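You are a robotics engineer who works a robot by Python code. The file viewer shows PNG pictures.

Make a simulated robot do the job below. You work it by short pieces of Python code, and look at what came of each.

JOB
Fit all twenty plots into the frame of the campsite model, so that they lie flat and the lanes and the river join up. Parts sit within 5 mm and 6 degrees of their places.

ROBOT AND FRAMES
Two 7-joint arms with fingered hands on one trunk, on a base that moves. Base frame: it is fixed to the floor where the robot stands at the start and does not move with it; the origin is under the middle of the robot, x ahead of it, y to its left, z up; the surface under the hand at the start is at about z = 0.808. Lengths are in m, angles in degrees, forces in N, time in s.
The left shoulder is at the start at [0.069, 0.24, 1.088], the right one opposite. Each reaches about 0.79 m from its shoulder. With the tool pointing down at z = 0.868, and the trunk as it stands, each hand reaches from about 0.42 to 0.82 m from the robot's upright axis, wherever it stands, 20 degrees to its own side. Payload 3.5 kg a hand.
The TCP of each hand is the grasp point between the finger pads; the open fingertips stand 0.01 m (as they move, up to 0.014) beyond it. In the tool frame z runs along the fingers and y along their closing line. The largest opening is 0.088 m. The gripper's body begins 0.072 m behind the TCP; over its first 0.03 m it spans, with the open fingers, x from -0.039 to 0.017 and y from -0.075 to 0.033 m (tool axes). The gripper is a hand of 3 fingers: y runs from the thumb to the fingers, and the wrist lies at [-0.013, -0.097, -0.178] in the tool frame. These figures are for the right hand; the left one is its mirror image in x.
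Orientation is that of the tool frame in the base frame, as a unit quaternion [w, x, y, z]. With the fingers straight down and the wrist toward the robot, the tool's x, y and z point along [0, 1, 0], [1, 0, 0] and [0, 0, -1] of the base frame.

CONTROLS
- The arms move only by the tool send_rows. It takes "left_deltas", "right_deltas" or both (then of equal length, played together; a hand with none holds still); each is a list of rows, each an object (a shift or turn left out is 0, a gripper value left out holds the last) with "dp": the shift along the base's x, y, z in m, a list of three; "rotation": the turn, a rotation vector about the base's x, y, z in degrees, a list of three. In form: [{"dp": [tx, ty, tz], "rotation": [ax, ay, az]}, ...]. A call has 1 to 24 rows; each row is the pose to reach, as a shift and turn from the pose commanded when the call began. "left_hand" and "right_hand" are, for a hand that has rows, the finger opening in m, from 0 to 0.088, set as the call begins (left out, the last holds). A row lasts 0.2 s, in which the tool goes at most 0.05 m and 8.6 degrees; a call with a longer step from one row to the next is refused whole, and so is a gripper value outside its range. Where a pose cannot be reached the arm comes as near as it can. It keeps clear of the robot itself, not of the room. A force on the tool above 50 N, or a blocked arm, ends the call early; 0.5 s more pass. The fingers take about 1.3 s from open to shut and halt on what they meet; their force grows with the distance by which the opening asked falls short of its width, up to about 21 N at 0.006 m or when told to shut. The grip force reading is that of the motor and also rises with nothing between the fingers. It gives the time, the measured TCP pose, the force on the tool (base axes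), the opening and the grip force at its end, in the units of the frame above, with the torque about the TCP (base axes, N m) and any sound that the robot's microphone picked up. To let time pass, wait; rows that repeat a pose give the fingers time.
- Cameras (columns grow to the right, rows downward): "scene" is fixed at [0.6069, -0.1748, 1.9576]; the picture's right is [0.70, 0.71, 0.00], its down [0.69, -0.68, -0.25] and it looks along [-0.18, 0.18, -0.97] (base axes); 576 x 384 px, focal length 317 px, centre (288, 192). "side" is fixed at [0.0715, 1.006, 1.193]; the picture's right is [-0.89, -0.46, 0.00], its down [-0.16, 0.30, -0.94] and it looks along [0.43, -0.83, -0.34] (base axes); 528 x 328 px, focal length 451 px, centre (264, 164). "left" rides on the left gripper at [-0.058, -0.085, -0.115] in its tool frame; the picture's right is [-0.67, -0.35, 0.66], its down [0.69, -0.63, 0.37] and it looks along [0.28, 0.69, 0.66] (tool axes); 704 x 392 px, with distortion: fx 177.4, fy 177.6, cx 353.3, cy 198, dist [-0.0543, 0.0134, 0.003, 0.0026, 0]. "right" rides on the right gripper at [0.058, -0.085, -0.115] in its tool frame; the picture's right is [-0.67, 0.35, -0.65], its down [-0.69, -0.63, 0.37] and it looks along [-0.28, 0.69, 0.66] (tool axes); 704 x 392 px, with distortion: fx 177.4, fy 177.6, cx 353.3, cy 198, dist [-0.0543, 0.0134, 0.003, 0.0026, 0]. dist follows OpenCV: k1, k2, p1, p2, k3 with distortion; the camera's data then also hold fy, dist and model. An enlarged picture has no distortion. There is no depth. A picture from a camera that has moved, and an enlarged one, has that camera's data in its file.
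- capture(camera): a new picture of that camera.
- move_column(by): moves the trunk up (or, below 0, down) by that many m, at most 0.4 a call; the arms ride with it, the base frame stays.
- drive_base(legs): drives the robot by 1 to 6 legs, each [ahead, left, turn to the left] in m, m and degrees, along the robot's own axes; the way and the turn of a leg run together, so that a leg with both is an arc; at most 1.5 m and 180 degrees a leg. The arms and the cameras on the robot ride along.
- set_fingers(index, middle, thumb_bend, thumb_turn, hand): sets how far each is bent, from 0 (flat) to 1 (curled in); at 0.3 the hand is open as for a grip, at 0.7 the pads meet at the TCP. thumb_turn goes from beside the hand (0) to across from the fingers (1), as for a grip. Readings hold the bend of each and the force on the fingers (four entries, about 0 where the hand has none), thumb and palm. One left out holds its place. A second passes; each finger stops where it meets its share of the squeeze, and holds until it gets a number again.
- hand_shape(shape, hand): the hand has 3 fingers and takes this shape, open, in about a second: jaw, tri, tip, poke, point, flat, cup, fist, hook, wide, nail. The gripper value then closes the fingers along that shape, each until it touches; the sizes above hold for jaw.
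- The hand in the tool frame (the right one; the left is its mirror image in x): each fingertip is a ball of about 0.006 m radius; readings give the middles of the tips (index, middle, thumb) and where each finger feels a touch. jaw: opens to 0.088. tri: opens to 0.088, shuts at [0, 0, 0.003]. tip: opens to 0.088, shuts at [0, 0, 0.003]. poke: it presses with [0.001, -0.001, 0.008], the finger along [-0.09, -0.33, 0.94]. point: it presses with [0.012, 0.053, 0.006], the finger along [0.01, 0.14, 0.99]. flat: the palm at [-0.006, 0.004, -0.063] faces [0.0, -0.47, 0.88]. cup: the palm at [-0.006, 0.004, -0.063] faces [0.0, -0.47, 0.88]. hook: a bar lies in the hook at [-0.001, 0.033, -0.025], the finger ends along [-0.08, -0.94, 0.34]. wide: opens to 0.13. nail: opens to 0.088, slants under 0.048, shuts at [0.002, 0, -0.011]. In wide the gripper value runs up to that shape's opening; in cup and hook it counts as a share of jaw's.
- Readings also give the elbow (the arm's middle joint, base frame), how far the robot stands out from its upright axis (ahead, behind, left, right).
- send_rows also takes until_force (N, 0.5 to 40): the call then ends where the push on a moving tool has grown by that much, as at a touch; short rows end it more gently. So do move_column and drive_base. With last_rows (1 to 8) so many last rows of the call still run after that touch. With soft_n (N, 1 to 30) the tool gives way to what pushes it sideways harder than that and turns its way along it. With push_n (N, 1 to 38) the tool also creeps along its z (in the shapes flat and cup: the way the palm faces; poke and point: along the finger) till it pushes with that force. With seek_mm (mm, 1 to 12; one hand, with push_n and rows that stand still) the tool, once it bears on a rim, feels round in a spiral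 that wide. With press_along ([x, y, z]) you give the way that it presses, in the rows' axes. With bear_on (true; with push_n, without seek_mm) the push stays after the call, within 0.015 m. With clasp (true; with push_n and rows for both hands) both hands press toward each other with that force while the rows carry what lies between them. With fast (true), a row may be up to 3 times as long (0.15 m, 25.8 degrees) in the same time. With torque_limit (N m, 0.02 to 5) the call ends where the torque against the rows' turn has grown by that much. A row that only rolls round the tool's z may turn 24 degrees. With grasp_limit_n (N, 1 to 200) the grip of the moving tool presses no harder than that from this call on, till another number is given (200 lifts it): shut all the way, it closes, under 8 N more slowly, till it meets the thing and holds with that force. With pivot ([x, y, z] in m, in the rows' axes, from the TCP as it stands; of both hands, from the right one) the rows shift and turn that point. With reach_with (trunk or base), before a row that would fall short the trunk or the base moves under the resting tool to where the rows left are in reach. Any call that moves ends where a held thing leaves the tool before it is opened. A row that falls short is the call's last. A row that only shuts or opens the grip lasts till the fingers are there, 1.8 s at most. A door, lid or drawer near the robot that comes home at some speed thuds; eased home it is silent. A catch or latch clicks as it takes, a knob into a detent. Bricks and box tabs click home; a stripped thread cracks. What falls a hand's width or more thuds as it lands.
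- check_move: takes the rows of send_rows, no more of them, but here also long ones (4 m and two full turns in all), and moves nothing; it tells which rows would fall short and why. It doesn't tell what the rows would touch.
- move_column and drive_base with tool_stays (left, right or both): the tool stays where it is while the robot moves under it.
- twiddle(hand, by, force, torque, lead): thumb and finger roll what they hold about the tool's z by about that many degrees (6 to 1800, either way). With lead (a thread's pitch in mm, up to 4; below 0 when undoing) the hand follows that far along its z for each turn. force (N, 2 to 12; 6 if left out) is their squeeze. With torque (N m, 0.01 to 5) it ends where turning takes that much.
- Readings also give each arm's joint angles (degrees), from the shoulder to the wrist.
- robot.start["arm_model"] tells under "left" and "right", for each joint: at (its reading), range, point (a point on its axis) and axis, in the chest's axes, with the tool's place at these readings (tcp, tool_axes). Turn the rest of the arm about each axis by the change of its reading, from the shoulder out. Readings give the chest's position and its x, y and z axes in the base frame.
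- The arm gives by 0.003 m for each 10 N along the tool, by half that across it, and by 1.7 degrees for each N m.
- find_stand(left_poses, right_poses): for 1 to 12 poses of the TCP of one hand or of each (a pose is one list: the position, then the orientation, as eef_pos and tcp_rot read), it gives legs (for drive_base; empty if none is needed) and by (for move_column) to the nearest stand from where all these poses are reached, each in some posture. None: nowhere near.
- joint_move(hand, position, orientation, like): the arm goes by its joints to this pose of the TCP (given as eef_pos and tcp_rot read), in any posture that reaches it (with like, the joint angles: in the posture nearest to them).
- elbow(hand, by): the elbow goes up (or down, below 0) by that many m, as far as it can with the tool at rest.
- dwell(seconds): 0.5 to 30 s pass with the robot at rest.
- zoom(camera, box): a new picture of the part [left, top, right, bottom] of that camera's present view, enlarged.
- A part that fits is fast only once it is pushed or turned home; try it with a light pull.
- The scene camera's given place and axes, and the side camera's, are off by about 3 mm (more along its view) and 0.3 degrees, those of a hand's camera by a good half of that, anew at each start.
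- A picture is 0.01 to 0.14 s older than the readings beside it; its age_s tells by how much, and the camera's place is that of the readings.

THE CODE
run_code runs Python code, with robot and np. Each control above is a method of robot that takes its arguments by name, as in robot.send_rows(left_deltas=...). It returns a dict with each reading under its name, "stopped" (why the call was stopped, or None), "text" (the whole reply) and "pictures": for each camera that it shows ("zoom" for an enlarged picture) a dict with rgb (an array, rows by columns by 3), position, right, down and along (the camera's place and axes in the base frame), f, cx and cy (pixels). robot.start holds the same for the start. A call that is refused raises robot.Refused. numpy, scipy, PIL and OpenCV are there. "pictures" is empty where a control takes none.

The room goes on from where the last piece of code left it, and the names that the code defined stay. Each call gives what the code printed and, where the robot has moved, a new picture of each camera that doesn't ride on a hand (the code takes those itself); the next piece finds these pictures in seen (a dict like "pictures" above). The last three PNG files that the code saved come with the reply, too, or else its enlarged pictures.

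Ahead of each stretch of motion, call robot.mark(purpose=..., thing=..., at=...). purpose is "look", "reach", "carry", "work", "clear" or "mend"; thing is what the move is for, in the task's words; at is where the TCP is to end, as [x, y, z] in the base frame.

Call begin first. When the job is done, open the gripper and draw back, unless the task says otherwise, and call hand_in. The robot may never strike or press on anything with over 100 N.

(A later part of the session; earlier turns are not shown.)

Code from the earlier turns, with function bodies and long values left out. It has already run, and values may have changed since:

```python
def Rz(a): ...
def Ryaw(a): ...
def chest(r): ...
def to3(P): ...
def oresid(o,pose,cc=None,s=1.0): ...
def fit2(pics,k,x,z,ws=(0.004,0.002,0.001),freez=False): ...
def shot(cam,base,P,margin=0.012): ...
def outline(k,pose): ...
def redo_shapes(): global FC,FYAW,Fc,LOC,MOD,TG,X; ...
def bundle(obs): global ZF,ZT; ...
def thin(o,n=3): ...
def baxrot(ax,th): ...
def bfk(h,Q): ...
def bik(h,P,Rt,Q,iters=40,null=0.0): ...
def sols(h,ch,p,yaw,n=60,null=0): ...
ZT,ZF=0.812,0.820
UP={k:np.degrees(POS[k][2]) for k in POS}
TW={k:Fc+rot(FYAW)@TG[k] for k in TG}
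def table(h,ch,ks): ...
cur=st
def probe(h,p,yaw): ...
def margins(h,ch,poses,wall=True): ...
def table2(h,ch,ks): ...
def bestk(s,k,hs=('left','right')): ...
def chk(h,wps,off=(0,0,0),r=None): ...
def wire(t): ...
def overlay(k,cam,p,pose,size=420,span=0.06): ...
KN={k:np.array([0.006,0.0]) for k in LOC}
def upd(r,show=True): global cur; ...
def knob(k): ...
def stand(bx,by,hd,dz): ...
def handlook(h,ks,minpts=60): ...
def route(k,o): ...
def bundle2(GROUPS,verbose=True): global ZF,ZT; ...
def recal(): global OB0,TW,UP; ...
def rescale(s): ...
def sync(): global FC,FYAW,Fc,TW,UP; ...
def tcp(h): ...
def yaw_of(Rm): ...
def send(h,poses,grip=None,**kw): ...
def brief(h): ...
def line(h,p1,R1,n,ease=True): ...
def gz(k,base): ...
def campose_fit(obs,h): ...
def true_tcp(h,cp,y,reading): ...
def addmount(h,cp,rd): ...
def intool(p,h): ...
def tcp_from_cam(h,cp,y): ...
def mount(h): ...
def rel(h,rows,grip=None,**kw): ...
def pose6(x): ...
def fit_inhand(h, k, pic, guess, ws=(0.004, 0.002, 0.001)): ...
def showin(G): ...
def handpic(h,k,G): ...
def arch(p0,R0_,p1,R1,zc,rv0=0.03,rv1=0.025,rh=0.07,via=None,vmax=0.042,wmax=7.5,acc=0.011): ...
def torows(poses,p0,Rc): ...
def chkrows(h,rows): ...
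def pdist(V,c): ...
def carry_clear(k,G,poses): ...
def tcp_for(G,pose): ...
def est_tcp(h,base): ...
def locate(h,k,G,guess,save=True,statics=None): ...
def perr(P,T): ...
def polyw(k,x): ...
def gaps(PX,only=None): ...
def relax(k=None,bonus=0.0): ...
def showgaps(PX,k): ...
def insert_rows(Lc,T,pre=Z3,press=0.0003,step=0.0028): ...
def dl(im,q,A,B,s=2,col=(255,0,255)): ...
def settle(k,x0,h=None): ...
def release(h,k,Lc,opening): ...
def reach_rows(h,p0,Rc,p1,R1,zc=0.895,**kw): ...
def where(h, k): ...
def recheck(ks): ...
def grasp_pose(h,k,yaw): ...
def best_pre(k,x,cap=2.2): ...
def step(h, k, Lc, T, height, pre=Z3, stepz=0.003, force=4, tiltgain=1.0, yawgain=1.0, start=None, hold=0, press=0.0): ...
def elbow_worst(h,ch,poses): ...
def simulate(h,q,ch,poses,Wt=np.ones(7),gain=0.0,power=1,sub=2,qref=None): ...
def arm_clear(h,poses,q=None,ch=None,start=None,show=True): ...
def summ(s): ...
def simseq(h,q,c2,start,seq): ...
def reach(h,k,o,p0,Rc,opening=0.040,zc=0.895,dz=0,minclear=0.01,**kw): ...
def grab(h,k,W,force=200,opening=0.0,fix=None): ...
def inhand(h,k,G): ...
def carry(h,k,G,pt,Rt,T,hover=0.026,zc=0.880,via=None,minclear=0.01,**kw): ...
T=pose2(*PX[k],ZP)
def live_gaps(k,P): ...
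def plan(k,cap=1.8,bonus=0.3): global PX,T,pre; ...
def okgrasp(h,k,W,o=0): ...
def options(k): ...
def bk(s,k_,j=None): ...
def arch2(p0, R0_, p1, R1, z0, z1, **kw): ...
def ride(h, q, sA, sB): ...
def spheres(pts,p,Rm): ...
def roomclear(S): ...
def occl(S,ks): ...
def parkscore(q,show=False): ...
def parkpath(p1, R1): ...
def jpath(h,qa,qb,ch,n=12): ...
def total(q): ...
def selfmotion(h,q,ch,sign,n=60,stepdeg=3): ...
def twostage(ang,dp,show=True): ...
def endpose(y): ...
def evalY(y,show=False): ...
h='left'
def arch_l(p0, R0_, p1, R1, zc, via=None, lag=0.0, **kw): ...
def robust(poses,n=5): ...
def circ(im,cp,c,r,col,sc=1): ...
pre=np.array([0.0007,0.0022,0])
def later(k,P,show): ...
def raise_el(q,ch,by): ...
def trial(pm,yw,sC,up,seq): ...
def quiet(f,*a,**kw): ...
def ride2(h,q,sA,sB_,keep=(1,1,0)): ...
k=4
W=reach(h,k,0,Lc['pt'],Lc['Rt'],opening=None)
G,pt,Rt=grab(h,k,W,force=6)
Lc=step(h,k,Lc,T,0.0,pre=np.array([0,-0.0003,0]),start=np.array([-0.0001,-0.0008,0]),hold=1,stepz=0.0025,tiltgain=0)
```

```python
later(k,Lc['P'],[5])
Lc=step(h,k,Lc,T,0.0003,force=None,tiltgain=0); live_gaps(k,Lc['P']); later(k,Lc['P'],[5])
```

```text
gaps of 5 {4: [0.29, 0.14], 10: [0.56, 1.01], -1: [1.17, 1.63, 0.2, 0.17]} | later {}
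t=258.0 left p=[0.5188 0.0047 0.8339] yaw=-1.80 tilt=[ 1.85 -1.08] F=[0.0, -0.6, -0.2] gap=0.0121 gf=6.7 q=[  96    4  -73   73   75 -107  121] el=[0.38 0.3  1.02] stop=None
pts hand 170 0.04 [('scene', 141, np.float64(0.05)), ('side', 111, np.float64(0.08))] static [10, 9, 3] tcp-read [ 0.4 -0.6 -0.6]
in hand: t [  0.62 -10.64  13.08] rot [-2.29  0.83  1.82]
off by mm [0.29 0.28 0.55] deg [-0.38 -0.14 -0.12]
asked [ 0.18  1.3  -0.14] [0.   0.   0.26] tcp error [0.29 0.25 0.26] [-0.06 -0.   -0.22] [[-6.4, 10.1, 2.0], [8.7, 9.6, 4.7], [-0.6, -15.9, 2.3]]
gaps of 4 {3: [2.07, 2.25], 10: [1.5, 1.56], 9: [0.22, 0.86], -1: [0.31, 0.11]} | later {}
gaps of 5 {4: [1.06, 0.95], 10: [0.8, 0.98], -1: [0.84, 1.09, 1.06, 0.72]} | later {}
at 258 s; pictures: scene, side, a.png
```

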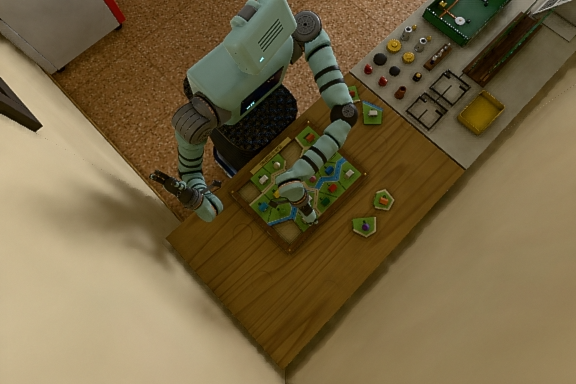

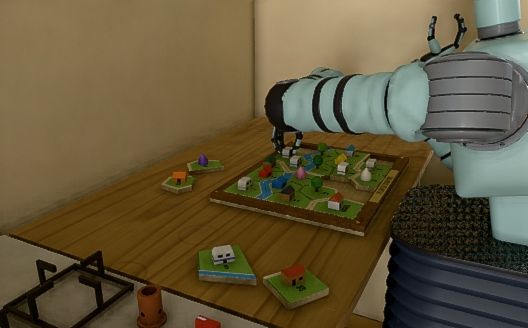

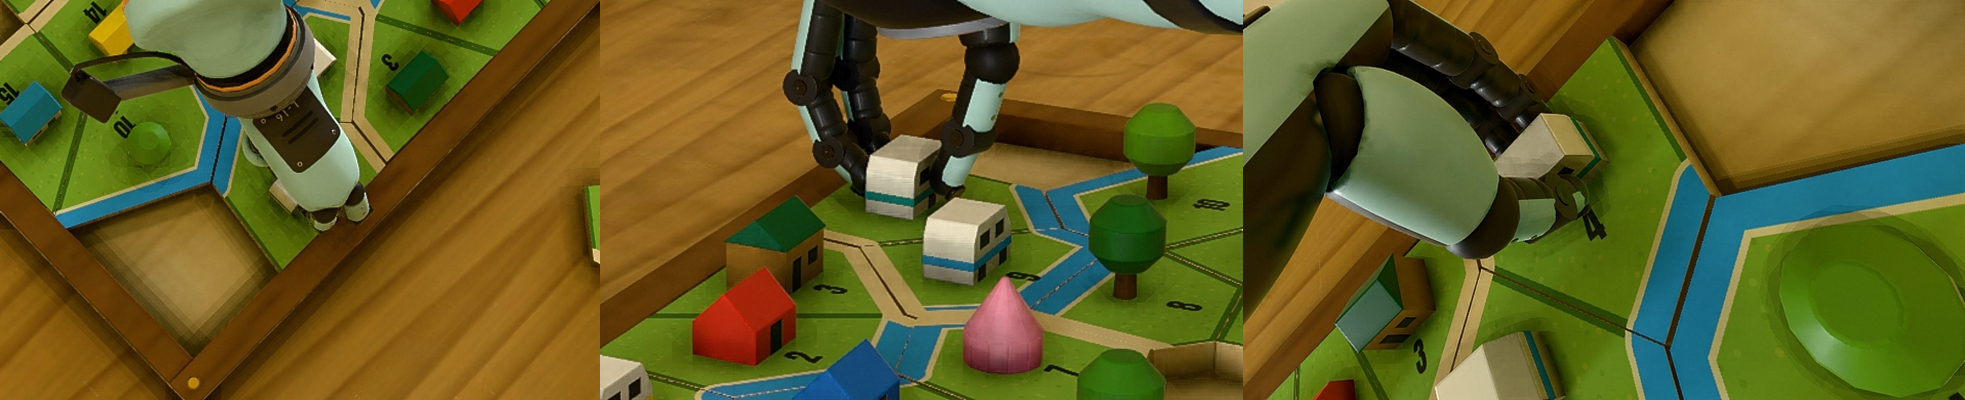

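```python
release(h,k,Lc,0.039)
ch=chest(cur); q=np.array(cur['left_joint angles']); st=(Lc['pt'],Lc['Rt']); sC=(-0.002,0.1725,-0.02)
def S_(s): return stand(s[0],s[1],0,s[2])
def rest(sD,sE,o16,pm=(0.62,0.28,0.90),yw=-55,order=(5,20),o20=0):
    print('=====',sD,sE,o16)
    P=arch(*st,np.array(pm),Ryaw(yw),0.9); _,_,q1=arm_clear(h,P,q=q,ch=ch,start=st)
    q2,pts,s2,err,lo=ride2(h,q1,sC,sD,keep=(1,1,0)); print('ride',q2.round(),s2[0].round(3),round(err,4))
    q3,s3=simseq(h,q2,S_(sD),s2,[(13,0,'both'),(16,o16,'pick')])
    q4,pts,s4,err,lo=ride2(h,q3,sD,sE,keep=(1,1,1)); print('ride',q4.round(),s4[0].round(3),round(err,4))
    return simseq(h,q4,S_(sE),s4,[(16,o16,'place')]+[(j,o20 if j==20 else 0,'both') for j in order])
rest((0,0.10,0.035),(0,0.10,0.115),0)
rest((0,0.09,0.035),(0,0.09,0.115),20)
rest((0,0.09,0.035),(0,0.09,0.10),20,order=(20,5))
```

```text
t=259.6 left p=[0.5187 0.0046 0.8341] yaw=-1.80 tilt=[ 1.85 -1.08] F=[0.1, 0.0, -0.2] gap=0.0382 gf=0.0 q=[  96    4  -73   73   75 -107  121] el=[0.38 0.3  1.02] stop=None
shift on release [-0.51  0.04 -0.15] 141 0.04 off target [-0.23  0.32 -0.28]
gaps of 4 {3: [2.11, 2.2], 10: [1.07, 1.23], 9: [-0.31, 0.52], -1: [0.72, 0.76]} | later {}
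===== (0, 0.1, 0.035) (0, 0.1, 0.115) 0
arm: table 0.157 wall 0.387 knobs 0.116 joints 27 end [ 78  48 -46  85 104 -79  14] [0.36 0.55 1.02]
ride [ 70.  42. -47.  76.  99. -73.   5.] [0.621 0.206 0.907] 0.0
13 0 pick  arm: table 0.150 wall 0.676 knobs 0.136 joints 34 end [ 72  29 -41  36 110 -76 -38] [0.36 0.4  1.04]
13 0 place arm: table 0.148 wall 0.504 knobs 0.112 joints 10 end [  70   30  -82  130   76 -134  157] [0.35 0.4  1.01]
16 0 pick  arm: table 0.150 wall 0.504 knobs 0.117 joints 10 end [ 77  18 -51  40  83 -57   4] [0.37 0.33 1.04]
ride [ 75.  11. -52.  25.  88. -53.  -7.] [0.687 0.134 0.902] 0.026
16 0 place arm: table 0.120 wall 0.542 knobs 0.107 joints 8 end [  35   31  -82  128   42 -126  136] [0.2  0.45 0.99]
5 0 pick  arm: table 0.119 wall 0.542 knobs 0.107 joints 0 end [ 46  87 -87  99 140 -15 -65] [0.14 0.62 1.21]
5 0 place arm: table 0.151 wall 0.315 knobs 0.104 joints 11 end [ 75 -12 -85  44  57 -77 109] [0.28 0.19 1.1 ]
20 0 pick  arm: table 0.143 wall 0.315 knobs 0.110 joints 4 end [ 30  99 -89 120 -49 -11 124] [0.08 0.64 1.24]
20 0 place arm: table 0.146 wall 0.315 knobs 0.111 joints 0 end [  56  -10  -87   84   56 -123  146] [0.25 0.22 1.02]
===== (0, 0.09, 0.035) (0, 0.09, 0.115) 20
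arm: table 0.157 wall 0.387 knobs 0.116 joints 27 end [ 78  48 -46  85 104 -79  14] [0.36 0.55 1.02]
ride [ 70.  42. -47.  76.  99. -73.   5.] [0.621 0.196 0.907] 0.0
13 0 pick  arm: table 0.150 wall 0.667 knobs 0.136 joints 34 end [ 72  30 -41  36 111 -76 -39] [0.36 0.39 1.04]
13 0 place arm: table 0.145 wall 0.504 knobs 0.111 joints 8 end [  69   32  -81  131   75 -134  155] [0.34 0.4  1.01]
16 20 pick  arm: table 0.150 wall 0.504 knobs 0.116 joints 9 end [ 76  21 -56  50  66 -60  41] [0.36 0.34 1.03]
ride [ 78.   8. -53.  19.  74. -50.  19.] [0.688 0.134 0.902] 0.0001
16 20 place arm: table 0.126 wall 0.508 knobs 0.113 joints 0 end [  40   27  -80  124   64 -148  169] [0.23 0.42 0.99]
5 0 pick  arm: table 0.100 wall 0.508 knobs 0.112 joints 0 end [ 48  86 -86  95 145 -20 -66] [0.15 0.61 1.2 ]
5 0 place arm: table 0.160 wall 0.315 knobs 0.107 joints 13 end [ 78 -10 -88  43  60 -74 108] [0.29 0.18 1.11]
20 0 pick  arm: table 0.151 wall 0.315 knobs 0.114 joints 7 end [ 19  99 -71 117 -34  -4 107] [0.07 0.63 1.24]
20 0 place arm: table 0.158 wall 0.315 knobs 0.136 joints 0 end [  65   -7  -90   86   62 -119  149] [0.28 0.21 1.06]
===== (0, 0.09, 0.035) (0, 0.09, 0.1) 20
arm: table 0.157 wall 0.387 knobs 0.116 joints 27 end [ 78  48 -46  85 104 -79  14] [0.36 0.55 1.02]
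ride [ 70.  42. -47.  76.  99. -73.   5.] [0.621 0.196 0.907] 0.0
13 0 pick  arm: table 0.150 wall 0.667 knobs 0.136 joints 34 end [ 72  30 -41  36 111 -76 -39] [0.36 0.39 1.04]
13 0 place arm: table 0.145 wall 0.504 knobs 0.111 joints 8 end [  69   32  -81  131   75 -134  155] [0.34 0.4  1.01]
16 20 pick  arm: table 0.150 wall 0.504 knobs 0.116 joints 9 end [ 76  21 -56  50  66 -60  41] [0.36 0.34 1.03]
ride [ 76.  12. -55.  29.  71. -53.  26.] [0.688 0.134 0.887] 0.0
16 20 place arm: table 0.105 wall 0.508 knobs 0.096 joints 0 end [  38   26  -76  127   70 -158  172] [0.22 0.42 0.97]
20 0 pick  arm: table 0.078 wall 0.507 knobs 0.095 joints 0 end [  52  103 -107  120  -68   -9  144] [0.09 0.62 1.25]
20 0 place arm: table 0.067 wall 0.315 knobs 0.089 joints 0 end [  42  -11  -73   89   41 -129  130] [0.21 0.22 0.96]
5 0 pick  arm: table 0.082 wall 0.315 knobs 0.081 joints 6 end [ 20  83 -46  97 119 -34 -41] [0.11 0.62 1.15]
5 0 place arm: table 0.160 wall 0.315 knobs 0.107 joints 14 end [ 70  -9 -68  49  46 -85 103] [0.29 0.2  1.07]
at 260 s; pictures: scene, side, 1370_zoom.png
```

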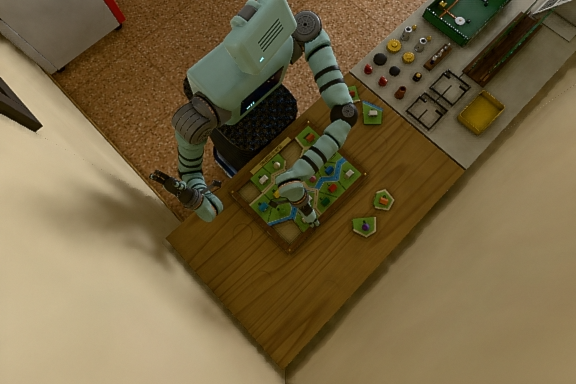

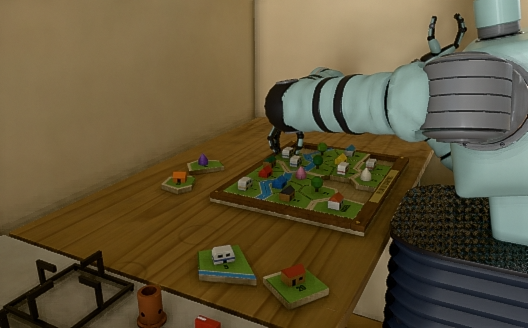

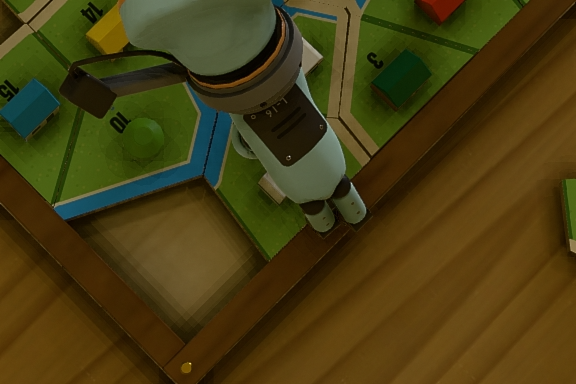

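```python
def rest2(sD,sE,o16,first,pm,yw,show=True):
    print('=====',sD,sE,o16,first)
    P=arch(*st,np.array(pm),Ryaw(yw),0.9); _,_,q1=arm_clear(h,P,q=q,ch=ch,start=st,show=False)
    q2,pts,s2,err,lo=ride2(h,q1,sC,sD,keep=(1,1,0))
    q3,s3=simseq(h,q2,S_(sD),s2,[(j,0,'both') for j in first]+[(16,o16,'pick')])
    P=arch(*s3,np.array([0.50,0.15,0.90]),Ryaw(o16-15),0.895); _,_,q3=arm_clear(h,P,q=q3,ch=S_(sD),start=s3,show=False)
    q4,pts,s4,err,lo=ride2(h,q3,sD,sE,keep=(1,1,0))
    return simseq(h,q4,S_(sE),s4,[(16,o16,'place'),(20,0,'both')])
rest2((-0.03,0.11,-0.02),(-0.12,0.11,-0.02),0,(13,5),(0.63,0.3,0.9),-55)
rest2((-0.02,0.11,0.02),(-0.11,0.11,0.02),0,(13,5),(0.63,0.3,0.9),-55)
rest2((-0.02,0.11,0.02),(-0.11,0.11,0.02),0,(5,13),(0.47,0.4,0.9),-35)
```

```text
===== (-0.03, 0.11, -0.02) (-0.12, 0.11, -0.02) 0 (13, 5)
13 0 pick  arm: table 0.141 wall 0.702 knobs 0.123 joints 37 end [ 81  32 -41  39 112 -81 -30] [0.36 0.41 1.  ]
13 0 place arm: table 0.144 wall 0.504 knobs 0.118 joints 9 end [  94   33  -86  132   89 -125  162] [0.37 0.39 1.05]
5 0 pick  arm: table 0.153 wall 0.504 knobs 0.125 joints 0 end [ 50 108 -63 116 133 -31 -37] [0.11 0.64 1.15]
5 0 place arm: table 0.160 wall 0.315 knobs 0.107 joints 12 end [100   1 -76  64  76 -99 118] [0.35 0.22 1.04]
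16 0 pick  arm: table 0.150 wall 0.315 knobs 0.114 joints 24 end [ 88  22 -56  41  90 -61   9] [0.37 0.34 1.01]
16 0 place arm: table 0.158 wall 0.542 knobs 0.142 joints 10 end [  91   43  -84  133   82 -117  150] [0.27 0.44 1.06]
20 0 pick  arm: table 0.151 wall 0.542 knobs 0.134 joints 0 end [ 60 115 -78 126 107 -19  -9] [-0.01  0.63  1.17]
20 0 place arm: table 0.158 wall 0.315 knobs 0.137 joints 0 end [ 103    2  -82   87   87 -114  146] [0.26 0.22 1.05]
===== (-0.02, 0.11, 0.02) (-0.11, 0.11, 0.02) 0 (13, 5)
13 0 pick  arm: table 0.150 wall 0.703 knobs 0.136 joints 23 end [ 79  25 -41  25 111 -77 -42] [0.36 0.38 1.04]
13 0 place arm: table 0.157 wall 0.504 knobs 0.118 joints 12 end [  78   31  -83  128   79 -129  156] [0.35 0.4  1.02]
5 0 pick  arm: table 0.153 wall 0.504 knobs 0.125 joints 0 end [ 39 101 -58 112 126 -29 -35] [0.12 0.64 1.16]
5 0 place arm: table 0.160 wall 0.315 knobs 0.107 joints 14 end [ 90  -3 -75  59  67 -95 114] [0.33 0.21 1.05]
16 0 pick  arm: table 0.150 wall 0.315 knobs 0.114 joints 20 end [ 84  15 -55  28  91 -56  -2] [0.36 0.31 1.04]
16 0 place arm: table 0.158 wall 0.542 knobs 0.141 joints 13 end [  78   40  -82  129   72 -117  145] [0.25 0.45 1.04]
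20 0 pick  arm: table 0.151 wall 0.542 knobs 0.134 joints 0 end [ 50 107 -76 122  94 -15  -1] [0.01 0.64 1.19]
20 0 place arm: table 0.158 wall 0.315 knobs 0.138 joints 0 end [  91   -2  -82   83   78 -113  142] [0.25 0.22 1.05]
===== (-0.02, 0.11, 0.02) (-0.11, 0.11, 0.02) 0 (5, 13)
5 0 pick  arm: table 0.153 wall 0.790 knobs 0.135 joints 19 end [ 20  97 -35 111 120 -35 -28] [0.1  0.65 1.13]
5 0 place arm: table 0.160 wall 0.315 knobs 0.107 joints 14 end [ 87  -4 -70  59  63 -98 112] [0.33 0.21 1.03]
13 0 pick  arm: table 0.150 wall 0.315 knobs 0.114 joints 19 end [ 79  25 -41  25 112 -77 -42] [0.36 0.38 1.04]
13 0 place arm: table 0.157 wall 0.504 knobs 0.118 joints 12 end [  78   31  -83  128   79 -129  156] [0.35 0.4  1.03]
16 0 pick  arm: table 0.150 wall 0.504 knobs 0.120 joints 13 end [ 83  14 -50  28  87 -57  -2] [0.36 0.31 1.04]
16 0 place arm: table 0.157 wall 0.542 knobs 0.125 joints 13 end [  73   39  -77  129   72 -122  142] [0.24 0.45 1.02]
20 0 pick  arm: table 0.151 wall 0.542 knobs 0.129 joints 0 end [ 39 107 -64 122  94 -16  -1] [0.01 0.64 1.18]
20 0 place arm: table 0.158 wall 0.315 knobs 0.131 joints 0 end [  87   -2  -78   83   75 -117  141] [0.24 0.22 1.03]
at 260 s; pictures: none, as the robot has not moved
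```

```python
def seg(q,c2,s0,s1,zc,via=None,name=''):
    P=arch(*s0,*s1,zc,via=via); o=simulate(h,q,c2,[s0]+P); Q=np.array([x[0] for x in o]); cl,mj,qe=arm_clear(h,P,q=q,ch=c2,start=s0,show=False)
    print(f'{name:9s} n={len(P)} clear {cl:.3f} joints {mj:.0f} min|q6| {np.abs(Q[:,5]).min():.0f} max q2 {Q[:,1].max():.0f} maxstep {np.abs(np.diff(Q,axis=0)).max():.0f} end',qe.round().astype(int),o[-1][1][3].round(2)); return qe,s1
def pk(j,o=0): return grasp_pose(h,j,UP[j]+o)
def pl(j,o=0): return (np.r_[TW[j]+KN[j],gz(j,ZF)],Ryaw(o))
def rest3(sD,sE,down,pm=(0.50,0.40,0.90),yw=-35,o16=0):
    print('=====',sD,sE,down)
    q1,s1=seg(q,ch,st,(np.array(pm),Ryaw(yw)),0.9,name='toward 5')
    q2,pts,s2,err,lo=ride2(h,q1,sC,sD); c=S_(sD); q2=raise_el(q2,c,down)
    q2,s2=seg(q2,c,s2,pk(5),0.895,name='pick 5'); q2,s2=seg(q2,c,s2,pl(5),0.9,name='place 5')
    q2,s2=seg(q2,c,s2,pk(13),0.895,name='pick 13'); q2,s2=seg(q2,c,s2,pl(13),0.9,name='place 13'); q2,s2=seg(q2,c,s2,pk(16,o16),0.895,name='pick 16')
    q2,s2=seg(q2,c,s2,(np.array([0.47,0.15,0.90]),Ryaw(o16-12)),0.9,name='toward')
    q2,pts,s2,err,lo=ride2(h,q2,sD,sE); c=S_(sE)
    q2,s2=seg(q2,c,s2,pl(16,o16),0.9,name='place 16'); q2,s2=seg(q2,c,s2,pk(20),0.895,via=[[0.36,0.33,0.895]],name='pick 20'); q2,s2=seg(q2,c,s2,pl(20),0.9,via=[[0.38,0.22,0.9]],name='place 20')
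for down in (0,-0.06,-0.10): rest3((-0.03,0.11,-0.02),(-0.14,0.11,-0.02),down)
```

```text
===== (-0.03, 0.11, -0.02) (-0.14, 0.11, -0.02) 0
toward 5  n=15 clear 0.117 joints 19 min|q6| 69 max q2 82 maxstep 12 end [ 57  82 -38 122  96 -69  41] [0.23 0.68 1.06]
pick 5    n=10 clear 0.135 joints 20 min|q6| 33 max q2 115 maxstep 22 end [ 24 107 -35 115 132 -33 -34] [0.11 0.64 1.14]
place 5   n=21 clear 0.102 joints 12 min|q6| 33 max q2 116 maxstep 30 end [  95   -1  -69   64   71 -104  116] [0.34 0.22 1.02]
pick 13   n=16 clear 0.105 joints 23 min|q6| 78 max q2 38 maxstep 18 end [ 81  31 -39  39 110 -82 -30] [0.36 0.41 1.  ]
place 13  n=17 clear 0.118 joints 9 min|q6| 79 max q2 53 maxstep 22 end [  93   33  -84  132   89 -127  162] [0.37 0.39 1.05]
pick 16   n=15 clear 0.112 joints 9 min|q6| 64 max q2 41 maxstep 21 end [ 86  20 -49  41  85 -64   9] [0.37 0.34 1.01]
toward    n=11 clear 0.116 joints 24 min|q6| 65 max q2 46 maxstep 19 end [  85   46  -61  120   84 -108  110] [0.35 0.47 1.04]
place 16  n=7 clear 0.126 joints 13 min|q6| 110 max q2 47 maxstep 16 end [  83   43  -75  129   81 -120  142] [0.24 0.45 1.02]
pick 20   n=16 clear 0.131 joints 10 min|q6| 21 max q2 119 maxstep 28 end [ 39 112 -55 122 110 -21  -8] [-0.01  0.63  1.16]
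place 20  n=22 clear 0.130 joints 14 min|q6| 22 max q2 119 maxstep 25 end [  98    1  -77   84   83 -117  140] [0.24 0.22 1.03]
===== (-0.03, 0.11, -0.02) (-0.14, 0.11, -0.02) -0.06
toward 5  n=15 clear 0.117 joints 19 min|q6| 69 max q2 82 maxstep 12 end [ 57  82 -38 122  96 -69  41] [0.23 0.68 1.06]
pick 5    n=10 clear 0.126 joints 22 min|q6| 76 max q2 81 maxstep 11 end [  4  71  11 113 111 -77  -6] [0.07 0.63 0.97]
place 5   n=21 clear 0.093 joints 13 min|q6| 73 max q2 84 maxstep 15 end [  93   -1  -67   64   68 -105  115] [0.34 0.22 1.01]
pick 13   n=16 clear 0.096 joints 22 min|q6| 80 max q2 37 maxstep 17 end [ 80  31 -37  39 108 -83 -30] [0.36 0.4  1.  ]
place 13  n=17 clear 0.109 joints 9 min|q6| 82 max q2 51 maxstep 22 end [  91   33  -83  132   90 -129  162] [0.37 0.39 1.04]
pick 16   n=15 clear 0.110 joints 9 min|q6| 65 max q2 40 maxstep 20 end [ 85  20 -47  41  83 -65   9] [0.37 0.34 1.  ]
toward    n=11 clear 0.115 joints 24 min|q6| 66 max q2 45 maxstep 19 end [  83   45  -59  120   84 -110  110] [0.35 0.46 1.03]
place 16  n=7 clear 0.115 joints 13 min|q6| 113 max q2 46 maxstep 16 end [  81   42  -73  129   81 -123  142] [0.24 0.45 1.01]
pick 20   n=16 clear 0.120 joints 10 min|q6| 21 max q2 120 maxstep 29 end [ 31 112 -46 121 111 -21  -9] [-0.01  0.63  1.16]
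place 20  n=22 clear 0.121 joints 14 min|q6| 21 max q2 120 maxstep 27 end [  96    1  -75   84   82 -119  140] [0.24 0.23 1.02]
===== (-0.03, 0.11, -0.02) (-0.14, 0.11, -0.02) -0.1
toward 5  n=15 clear 0.117 joints 19 min|q6| 69 max q2 82 maxstep 12 end [ 57  82 -38 122  96 -69  41] [0.23 0.68 1.06]
pick 5    n=10 clear 0.095 joints 22 min|q6| 94 max q2 67 maxstep 8 end [  8  57  18 114 110 -95   0] [0.08 0.61 0.91]
place 5   n=21 clear 0.069 joints 13 min|q6| 92 max q2 69 maxstep 13 end [  90   -3  -63   64   65 -108  114] [0.34 0.22 1.  ]
pick 13   n=16 clear 0.084 joints 20 min|q6| 84 max q2 35 maxstep 17 end [ 79  30 -33  39 105 -85 -29] [0.36 0.4  0.99]
place 13  n=17 clear 0.095 joints 8 min|q6| 85 max q2 49 maxstep 23 end [  89   33  -81  132   90 -132  162] [0.37 0.39 1.02]
pick 16   n=15 clear 0.108 joints 9 min|q6| 67 max q2 39 maxstep 20 end [ 84  19 -43  41  81 -67   9] [0.37 0.34 1.  ]
toward    n=11 clear 0.113 joints 24 min|q6| 68 max q2 43 maxstep 19 end [  80   43  -55  120   84 -114  109] [0.34 0.46 1.01]
place 16  n=7 clear 0.101 joints 13 min|q6| 117 max q2 44 maxstep 16 end [  77   41  -70  129   81 -126  141] [0.23 0.45 0.99]
pick 20   n=16 clear 0.106 joints 10 min|q6| 21 max q2 121 maxstep 30 end [ 19 112 -35 121 112 -21  -9] [-0.01  0.63  1.16]
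place 20  n=22 clear 0.140 joints 0 min|q6| 18 max q2 147 maxstep 26 end [ -65  147   87  123  102 -118  172] [0.15 0.52 1.18]
at 260 s; pictures: none, as the robot has not moved
```

```python
def rest4(sD,sE,down,down2,pm=(0.50,0.40,0.90),yw=-35,o16=0,v20=[[0.36,0.33,0.895]],when=0):
    print('=====',sD,sE,down,down2,v20,when)
    q1,s1=quiet(seg,q,ch,st,(np.array(pm),Ryaw(yw)),0.9)
    q2,pts,s2,err,lo=ride2(h,q1,sC,sD); c=S_(sD); q2=raise_el(q2,c,down)
    for s,z in ((pk(5),.895),(pl(5),.9),(pk(13),.895),(pl(13),.9),(pk(16,o16),.895),((np.array([0.47,0.15,0.90]),Ryaw(o16-12)),.9)): q2,s2=quiet(seg,q2,c,s2,s,z)
    q2,pts,s2,err,lo=ride2(h,q2,sD,sE); c=S_(sE)
    if when==0: q2=raise_el(q2,c,down2)
    q2,s2=seg(q2,c,s2,pl(16,o16),0.9,name='place 16')
    if when==1:
        q2,s2=seg(q2,c,s2,(np.array([0.33,0.36,0.895]),Ryaw(-20)),0.895,name='hover'); q2=raise_el(q2,c,down2); v20=None
    q2,s2=seg(q2,c,s2,pk(20),0.895,via=v20,name='pick 20'); q2,s2=seg(q2,c,s2,pl(20),0.9,via=[[0.38,0.22,0.9]],name='place 20')
D_=(-0.03,0.11,-0.02)
rest4(D_,(-0.14,0.11,-0.02),-0.06,-0.09)
rest4(D_,(-0.14,0.11,-0.02),-0.06,-0.07,when=1)
rest4(D_,(-0.14,0.11,-0.02),-0.06,0,v20=[[0.42,0.42,0.895]])
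rest4(D_,(-0.14,0.15,-0.02),-0.06,0,v20=[[0.42,0.42,0.895]])
rest4(D_,(-0.10,0.11,0.08),-0.06,0,v20=[[0.40,0.40,0.895]])
```

```text
===== (-0.03, 0.11, -0.02) (-0.14, 0.11, -0.02) -0.06 -0.09 [[0.36, 0.33, 0.895]] 0
place 16  n=7 clear 0.055 joints 14 min|q6| 136 max q2 37 maxstep 19 end [  63   33  -55  129   82 -142  137] [0.2  0.44 0.92]
pick 20   n=16 clear 0.059 joints 11 min|q6| 114 max q2 53 maxstep 18 end [  11   40   27  120  102 -114   16] [-0.03  0.55  0.84]
place 20  n=22 clear 0.062 joints 15 min|q6| 113 max q2 54 maxstep 10 end [  83   -4  -63   84   72 -131  135] [0.21 0.22 0.96]
===== (-0.03, 0.11, -0.02) (-0.14, 0.11, -0.02) -0.06 -0.07 [[0.36, 0.33, 0.895]] 1
place 16  n=7 clear 0.115 joints 13 min|q6| 113 max q2 46 maxstep 16 end [  81   42  -73  129   81 -123  142] [0.24 0.45 1.01]
hover     n=10 clear 0.120 joints 6 min|q6| 69 max q2 89 maxstep 16 end [ 53  89 -38 132  85 -69  64] [0.06 0.63 1.08]
pick 20   n=9 clear 0.134 joints 13 min|q6| 72 max q2 84 maxstep 14 end [ -2  71  15 119 100 -72   9] [-0.06  0.64  0.97]
place 20  n=22 clear 0.109 joints 14 min|q6| 71 max q2 86 maxstep 16 end [  93    0  -73   84   80 -122  139] [0.23 0.23 1.01]
===== (-0.03, 0.11, -0.02) (-0.14, 0.11, -0.02) -0.06 0 [[0.42, 0.42, 0.895]] 0
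place 16  n=7 clear 0.115 joints 13 min|q6| 113 max q2 46 maxstep 16 end [  81   42  -73  129   81 -123  142] [0.24 0.45 1.01]
pick 20   n=17 clear 0.120 joints 11 min|q6| 21 max q2 120 maxstep 26 end [ 23 112 -39 121 111 -21  -9] [-0.01  0.63  1.16]
place 20  n=22 clear 0.116 joints 14 min|q6| 21 max q2 121 maxstep 28 end [  94    1  -74   84   81 -120  140] [0.23 0.23 1.01]
===== (-0.03, 0.11, -0.02) (-0.14, 0.15, -0.02) -0.06 0 [[0.42, 0.42, 0.895]] 0
place 16  n=8 clear 0.117 joints 19 min|q6| 113 max q2 44 maxstep 14 end [  85   35  -75  124   83 -124  146] [0.25 0.45 1.01]
pick 20   n=17 clear 0.123 joints 15 min|q6| 27 max q2 115 maxstep 19 end [ 23 107 -34 126  90 -28  17] [-0.    0.68  1.14]
place 20  n=22 clear 0.120 joints 12 min|q6| 27 max q2 116 maxstep 22 end [  97   -7  -74   72   79 -115  135] [0.22 0.23 1.02]
===== (-0.03, 0.11, -0.02) (-0.1, 0.11, 0.08) -0.06 0 [[0.4, 0.4, 0.895]] 0
place 16  n=8 clear 0.144 joints 19 min|q6| 95 max q2 38 maxstep 13 end [  57   35  -76  119   55 -113  130] [0.2  0.45 1.03]
pick 20   n=17 clear 0.134 joints 16 min|q6| 14 max q2 102 maxstep 18 end [ 36  95 -70 113  79 -14   6] [0.02 0.64 1.19]
place 20  n=22 clear 0.140 joints 16 min|q6| 14 max q2 103 maxstep 23 end [  73   -7  -79   74   60 -108  131] [0.2  0.22 1.05]
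at 260 s; pictures: none, as the robot has not moved
```

```python
def rest5(sD,sE,down,down2,o16=0):
    print('=====',sD,sE,down,down2)
    q2,s2=seg(q,ch,st,pk(13),0.895,name='pick 13'); q2,s2=seg(q2,ch,s2,(np.array([0.48,0.22,0.90]),Ryaw(-22)),0.9,name='toward')
    q2,pts,s2,err,lo=ride2(h,q2,sC,sD); c=S_(sD); q2=raise_el(q2,c,down)
    q2,s2=seg(q2,c,s2,pl(13),0.9,name='place 13'); q2,s2=seg(q2,c,s2,pk(5),0.895,via=[[0.44,0.31,0.895]],name='pick 5'); q2,s2=seg(q2,c,s2,pl(5),0.9,name='place 5')
    q2,s2=seg(q2,c,s2,pk(16,o16),0.895,name='pick 16'); q2,s2=seg(q2,c,s2,(np.array([0.47,0.15,0.90]),Ryaw(o16-12)),0.9,name='toward')
    q2,pts,s2,err,lo=ride2(h,q2,sD,sE); c=S_(sE); q2=raise_el(q2,c,down2)
    q2,s2=seg(q2,c,s2,pl(16,o16),0.9,name='place 16'); q2,s2=seg(q2,c,s2,pk(20),0.895,via=[[0.35,0.33,0.895]],name='pick 20'); q2,s2=seg(q2,c,s2,pl(20),0.9,via=[[0.36,0.22,0.9]],name='place 20')
rest5((-0.035,0.11,-0.02),(-0.14,0.11,-0.02),-0.06,-0.06)
rest5((-0.035,0.11,-0.02),(-0.14,0.11,-0.02),-0.08,-0.07)
```

```text
===== (-0.035, 0.11, -0.02) (-0.14, 0.11, -0.02) -0.06 -0.06
pick 13   n=16 clear 0.093 joints 27 min|q6| 77 max q2 37 maxstep 16 end [ 78  33 -45  56 106 -77 -16] [0.38 0.47 0.99]
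toward    n=12 clear 0.095 joints 19 min|q6| 77 max q2 52 maxstep 17 end [ 85  52 -61 125  83 -99  99] [0.36 0.55 1.05]
place 13  n=9 clear 0.097 joints 9 min|q6| 115 max q2 44 maxstep 20 end [  85   32  -77  131   90 -135  161] [0.36 0.4  1.01]
pick 5    n=17 clear 0.105 joints 5 min|q6| 70 max q2 86 maxstep 19 end [  4  75   8 112 112 -71  -8] [0.07 0.64 0.99]
place 5   n=21 clear 0.097 joints 14 min|q6| 68 max q2 88 maxstep 16 end [  94   -1  -67   63   69 -104  114] [0.34 0.22 1.01]
pick 16   n=14 clear 0.100 joints 22 min|q6| 64 max q2 24 maxstep 19 end [ 87  19 -48  37  85 -64   6] [0.36 0.33 1.01]
toward    n=11 clear 0.117 joints 25 min|q6| 65 max q2 46 maxstep 20 end [  84   46  -60  119   84 -108  109] [0.34 0.46 1.04]
place 16  n=7 clear 0.074 joints 14 min|q6| 126 max q2 40 maxstep 18 end [  70   38  -62  129   82 -134  139] [0.22 0.45 0.95]
pick 20   n=16 clear 0.077 joints 9 min|q6| 87 max q2 72 maxstep 17 end [  2  60  19 120 100 -87  12] [-0.06  0.61  0.92]
place 20  n=21 clear 0.097 joints 12 min|q6| 87 max q2 75 maxstep 12 end [  90   -1  -70   84   78 -124  139] [0.23 0.23 0.99]
===== (-0.035, 0.11, -0.02) (-0.14, 0.11, -0.02) -0.08 -0.07
pick 13   n=16 clear 0.093 joints 27 min|q6| 77 max q2 37 maxstep 16 end [ 78  33 -45  56 106 -77 -16] [0.38 0.47 0.99]
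toward    n=12 clear 0.095 joints 19 min|q6| 77 max q2 52 maxstep 17 end [ 85  52 -61 125  83 -99  99] [0.36 0.55 1.05]
place 13  n=9 clear 0.078 joints 9 min|q6| 120 max q2 41 maxstep 20 end [  82   32  -75  131   91 -139  161] [0.35 0.4  0.99]
pick 5    n=17 clear 0.081 joints 5 min|q6| 87 max q2 72 maxstep 20 end [  8  62  15 113 110 -89  -2] [0.07 0.62 0.93]
place 5   n=21 clear 0.078 joints 14 min|q6| 86 max q2 73 maxstep 13 end [  91   -2  -64   63   66 -106  113] [0.33 0.22 1.  ]
pick 16   n=14 clear 0.089 joints 21 min|q6| 65 max q2 23 maxstep 19 end [ 86  18 -44  37  83 -65   6] [0.36 0.33 1.  ]
toward    n=11 clear 0.115 joints 25 min|q6| 66 max q2 44 maxstep 20 end [  81   44  -56  119   84 -112  108] [0.34 0.46 1.02]
place 16  n=7 clear 0.061 joints 14 min|q6| 132 max q2 38 maxstep 19 end [  65   35  -57  129   82 -140  138] [0.21 0.44 0.93]
pick 20   n=16 clear 0.063 joints 10 min|q6| 107 max q2 58 maxstep 17 end [   9   45   25  120  101 -107   15] [-0.04  0.57  0.86]
place 20  n=21 clear 0.070 joints 13 min|q6| 107 max q2 59 maxstep 11 end [  86   -3  -66   84   75 -129  137] [0.22 0.22 0.97]
at 260 s; pictures: none, as the robot has not moved
```

```python
k=13
W=reach(h,k,0,Lc['pt'],Lc['Rt'],opening=None)
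if W: print(okgrasp(h,k,W)); recheck([4,3,9,10,7,8,12,18,17])
```

```text
arm: table 0.128 wall 0.388 knobs 0.093 joints 27 end [ 79  32 -45  56 106 -76 -16] [0.38 0.47 0.99]
t=263.3 left p=[0.6673 0.252  0.8233] yaw=-65.51 tilt=[0. 0.] F=[0.2, -0.7, -0.4] gap=0.0383 gf=0.1 q=[ 78  32 -45  57 106 -77 -15] el=[0.38 0.48 0.99] stop=None
seen [(13, 89), (16, 166), (3, 113)] knob foot in tool [ 2.8 -1.7 10.2] yaw diff 0.24
tcp off plan [-0.59 -0.48 -0.55]
True
4 moved [ 0.   -0.02  0.07] 239 0.06  off nominal [-0.46 -0.2  -0.08]
3 moved [ 0.12  0.01 -0.06] 220 0.09  off nominal [-0.87  0.98 -0.34]
9 moved [-0.01 -0.   -0.01] 185 0.06  off nominal [-0.08 -0.48  0.49]
10 moved [-0.  0. -0.] 235 0.06  off nominal [-0.59 -0.27  0.32]
7 moved [-0.02  0.   -0.02] 181 0.05  off nominal [ 0.77 -0.76  0.61]
8 moved [-0.    0.    0.01] 193 0.04  off nominal [ 0.34 -0.09  0.58]
12 moved [-0.03  0.    0.  ] 202 0.07  off nominal [-0.14  0.24 -0.02]
18 moved [-0.  0.  0.] 174 0.05  off nominal [0.78 0.46 0.16]
17 moved [-0.01  0.01  0.01] 209 0.11  off nominal [ 0.11 -0.91 -0.82]
at 263 s; pictures: scene, side, b.png
```

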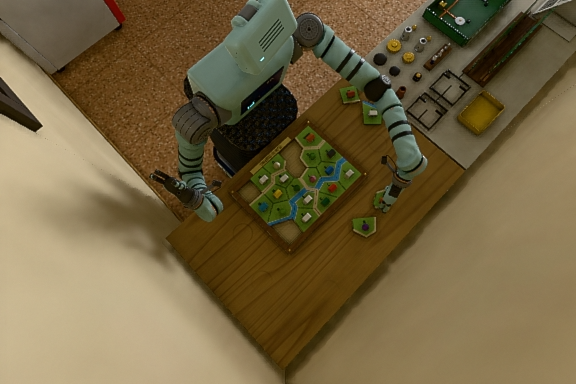

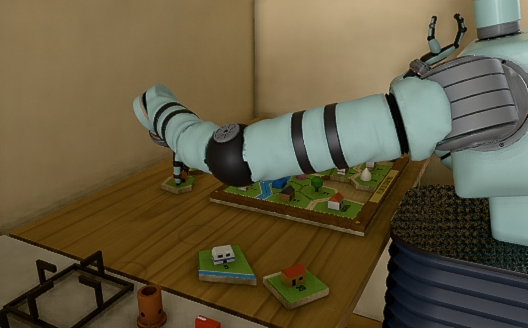

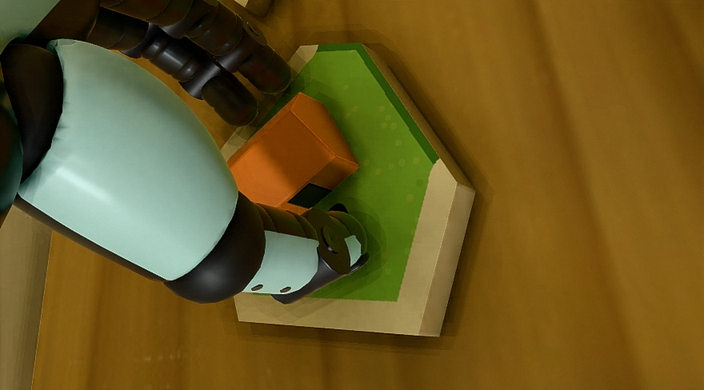

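```python
plan(k); G,pt,Rt=grab(h,k,W,force=6)
if cur[h+'_finger forces'][4]>1.5:
    P=arch(pt,Rt,np.array([0.475,0.215,0.90]),Ryaw(-22),0.897); rows=torows(P,pt,Rt); c=chkrows(h,rows); cl=carry_clear(k,G,P); ca,_,_=arm_clear(h,P); print(len(rows),c,cl)
    if c=='OK' and cl[0]>0.005 and ca>0.03:
        robot.mark(purpose='carry',thing='plot 13',at=[float(v) for v in tcp_for(G,T)[0]])
        rel(h,rows); G,_=inhand(h,k,G)
        if cur[h+'_finger forces'][4]>1.5:
            upd(robot.drive_base(legs=[[-0.042,-0.0625,0]]),False); brief(h); brief('right'); print(cur['robot x, y, heading']); G,_=inhand(h,k,G)
```

```text
gaps of 13 {7: [0.71, 0.63], 8: [1.05, 0.46], 12: [0.78, 0.92], 18: [0.75, 0.59], 17: [1.89, 1.15]} | later {16: [0.81, 0.69]}
pre [-0.25  0.    0.  ] clearance 0.58
t=264.6 left p=[0.6678 0.2522 0.8233] yaw=-65.51 tilt=[0. 0.] F=[0.0, -0.4, 0.4] gap=0.0179 gf=5.8 q=[ 79  32 -45  56 106 -77 -15] el=[0.38 0.48 0.99] stop=None
[[-0.0053, 0.0125, 0.0041], [0.009, 0.0147, 0.0027], [0.0002, -0.0176, 0.0017]] [[-0.0047, 0.0097, 0.004], [0.0089, 0.0102, 0.003], [0.0006, -0.0116, 0.0024]] [4.4, 1.0, 0.0, 0.0, 5.5, 0.1]
in hand: t [ 2.78 -7.68 10.24] rot [ 0.04  0.02 -0.24]
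in hand: t [ 2.47 -9.01 10.52] rot [-0.09  0.16 -1.79]
114 0.023
arm: table 0.129 wall 0.636 knobs 0.094 joints 19 end [  86   51  -62  125   84 -100  101] [0.37 0.55 1.05]
12 OK (np.float64(0.0313), 11)
t=267.4 left p=[0.4735 0.2166 0.9017] yaw=-22.02 tilt=[-0.06  0.1 ] F=[0.5, 0.7, 0.0] gap=0.0182 gf=5.4 q=[ 86  51 -62 126  84 -99 100] el=[0.36 0.55 1.05] stop=None
in hand: t [ 2.75 -8.69 10.19] rot [ 0.74  0.87 -1.69]
109 [[-5.3, 12.5, 4.1], [9.0, 14.7, 2.7], [0.2, -17.6, 1.7]] [4.5, 1.2, 0.0, 0.0, 5.9, 0.1]
t=269.1 left p=[0.435  0.1533 0.9017] yaw=-22.02 tilt=[-0.03  0.25] F=[0.3, 0.6, -0.2] gap=0.0182 gf=6.2 q=[ 86  51 -62 126  84 -99 100] el=[0.33 0.49 1.05] stop=None
t=269.1 right p=[ 0.166  -0.2996  1.153 ] yaw=-160.48 tilt=[-167.12  -59.06] F=[-0.9, -0.3, 0.1] gap=0.0386 gf=0.2 q=[  5  18  30 138  19  88 -10] el=[ 0.02 -0.24  0.78] stop=None
[-0.0439, 0.1075, 0.2]
in hand: t [ 2.75 -8.67 10.21] rot [ 0.72  0.87 -1.7 ]
109 [[-5.3, 12.5, 4.1], [9.0, 14.7, 2.7], [0.2, -17.6, 1.7]] [4.5, 1.3, 0.1, 0.0, 6.0, 0.0]
at 269 s; pictures: scene, side, b.png
```

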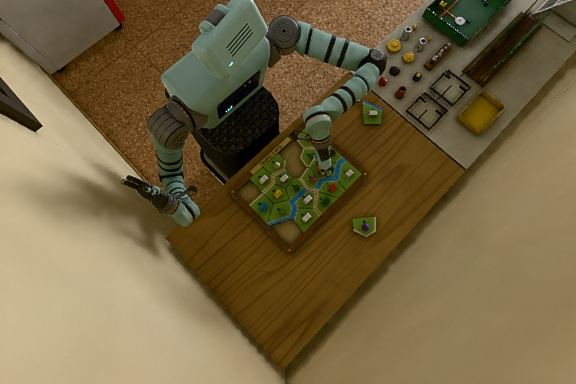

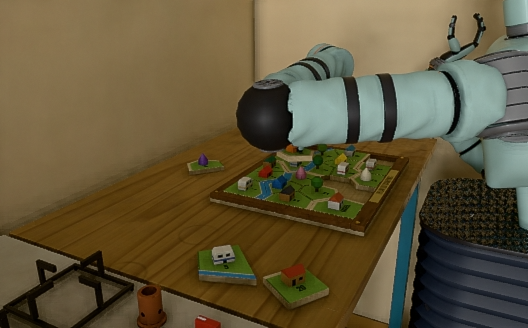

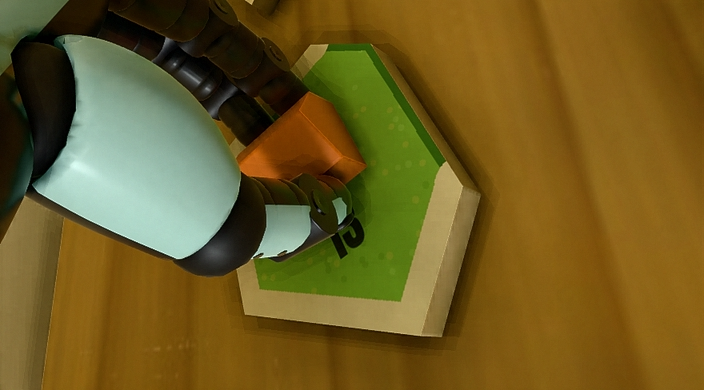

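```python
ch=chest(cur); q=np.array(cur['left_joint angles']); s2=tcp(h); q2=raise_el(q,ch,-0.075)
q2,s2=seg(q2,ch,s2,tcp_for(G,T),0.9,name='place 13'); q2,s2=seg(q2,ch,s2,pk(5),0.895,via=[[0.44,0.31,0.895]],name='pick 5'); q2,s2=seg(q2,ch,s2,pl(5),0.9,name='place 5'); q2,s2=seg(q2,ch,s2,pk(16),0.895,name='pick 16')
upd(robot.elbow(hand='left',by=-0.075),False); brief(h)
L0=locate(h,k,G,None,save=False); G=L0['G']; showin(G)
Lc=carry(h,k,G,L0['pt'],L0['Rt'],(T[0],T[1]+pre),hover=0.026,zc=0.884)
```

```text
place 13  n=9 clear 0.083 joints 7 min|q6| 119 max q2 41 maxstep 20 end [  84   31  -76  130   91 -139  162] [0.35 0.4  1.  ]
pick 5    n=17 clear 0.089 joints 6 min|q6| 81 max q2 76 maxstep 20 end [  8  67  12 112 110 -83  -4] [0.07 0.62 0.95]
place 5   n=21 clear 0.088 joints 15 min|q6| 80 max q2 78 maxstep 14 end [  93   -2  -65   61   66 -104  112] [0.32 0.21 1.01]
pick 16   n=14 clear 0.097 joints 21 min|q6| 64 max q2 22 maxstep 19 end [ 88  17 -45  33  85 -64   3] [0.35 0.32 1.01]
t=270.0 left p=[0.4355 0.1529 0.9018] yaw=-22.02 tilt=[-0.13  0.19] F=[-0.5, 0.3, -0.2] gap=0.0182 gf=6.2 q=[  71   41  -45  125   86 -117   98] el=[0.32 0.47 0.97] stop=None
pts hand 109 0.02 [('scene', 67, np.float64(0.06))] static [7, 8, 6, 12] tcp-read [-0.  -0.2 -1.1]
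in hand: t [ 2.69 -8.65 10.25] rot [ 0.69  0.89 -1.76]
8 rows, clearance (np.float64(0.0146), 18) OK
arm: table 0.116 wall 0.499 knobs 0.079 joints 7 end [  83   31  -75  130   91 -139  162] [0.34 0.4  1.  ]
t=271.9 left p=[0.359  0.1122 0.8556] yaw=1.79 tilt=[-0.39 -1.06] F=[-0.6, 0.0, -1.2] gap=0.0182 gf=6.3 q=[  90   33  -76  131   96 -137  164] el=[0.36 0.39 1.03] stop=None
pts hand 114 0.04 [('scene', 72, np.float64(0.06)), ('side', 81, np.float64(0.05))] static [18, 8, 17, 14] tcp-read [-0.5  1.2 -0.3]
in hand: t [ 2.23 -8.7  10.5 ] rot [ 0.62  0.65 -0.79]
off by mm [ 0.34 -0.42 25.29] deg [ 0.15 -0.47  0.72]
tcp off plan [ 0.32 -0.04 -0.43] [[-5.3, 12.5, 4.1], [9.0, 14.7, 2.7], [0.2, -17.6, 1.7]] [4.7, 1.3, 0.0, 0.0, 6.0, 0.0]
at 272 s; pictures: scene, side, a.png
```

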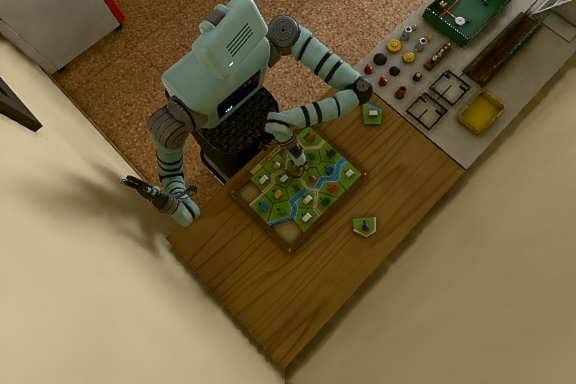

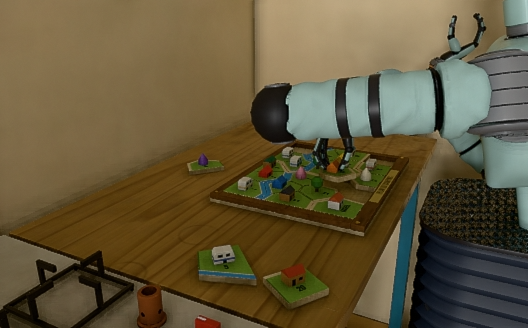

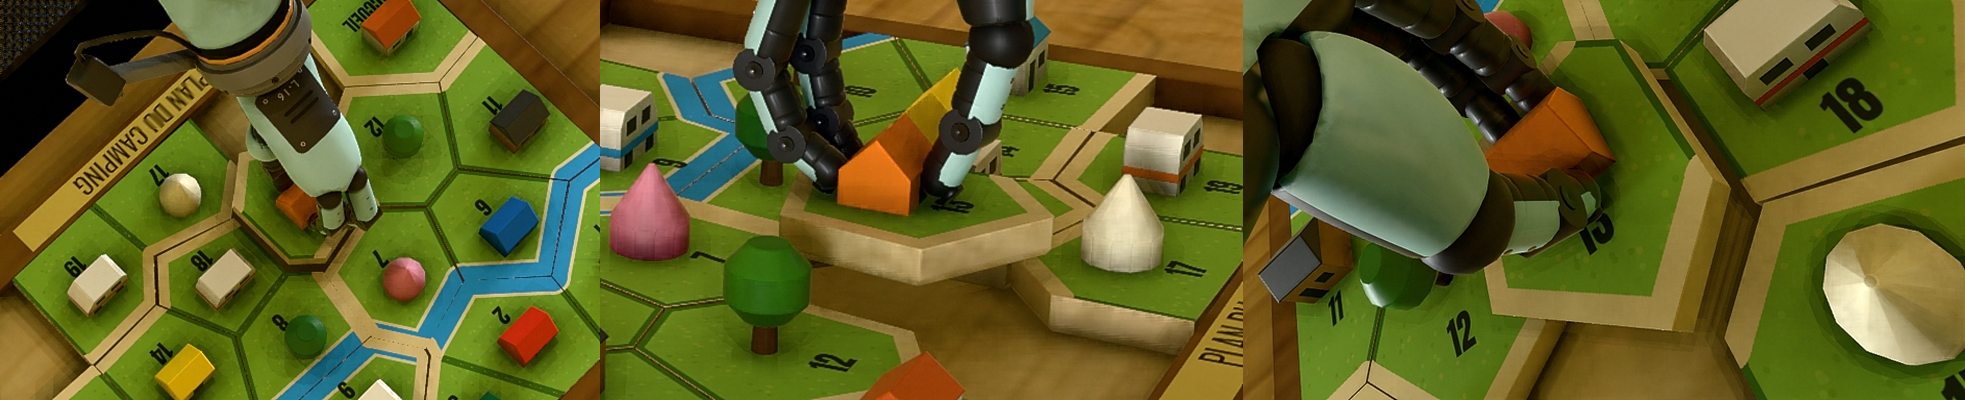

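```python
Lc=step(h,k,Lc,T,0.014,pre=pre,start=pre,force=None); live_gaps(k,Lc['P'])
```

```text
t=273.0 left p=[0.3573 0.1131 0.8441] yaw=1.46 tilt=[-0.8  -0.66] F=[-0.4, -0.6, 0.0] gap=0.0182 gf=6.2 q=[  88   33  -76  131   93 -136  162] el=[0.35 0.4  1.02] stop=None
pts hand 110 0.03 [('scene', 69, np.float64(0.06)), ('side', 73, np.float64(0.06))] static [18, 8, 17, 14] tcp-read [-0.3  0.7 -0.7]
in hand: t [ 2.17 -8.75 10.44] rot [ 0.65  0.83 -0.78]
off by mm [-1.07  0.35 13.78] deg [-0.14  0.17  0.23]
asked [ -0.28   0.34 -11.36] [-0.15  0.47 -0.72] tcp error [-0.78  0.47 -0.28] [-0.17 -0.01  0.22] [[-5.3, 12.5, 4.1], [9.0, 14.7, 2.7], [0.2, -17.6, 1.7]]
gaps of 13 {7: [1.62, 1.73], 8: [2.04, 1.53], 12: [0.54, 0.86], 18: [1.15, 0.81], 17: [1.27, 0.4]} | later {}
at 273 s; pictures: scene, side, a.png
```

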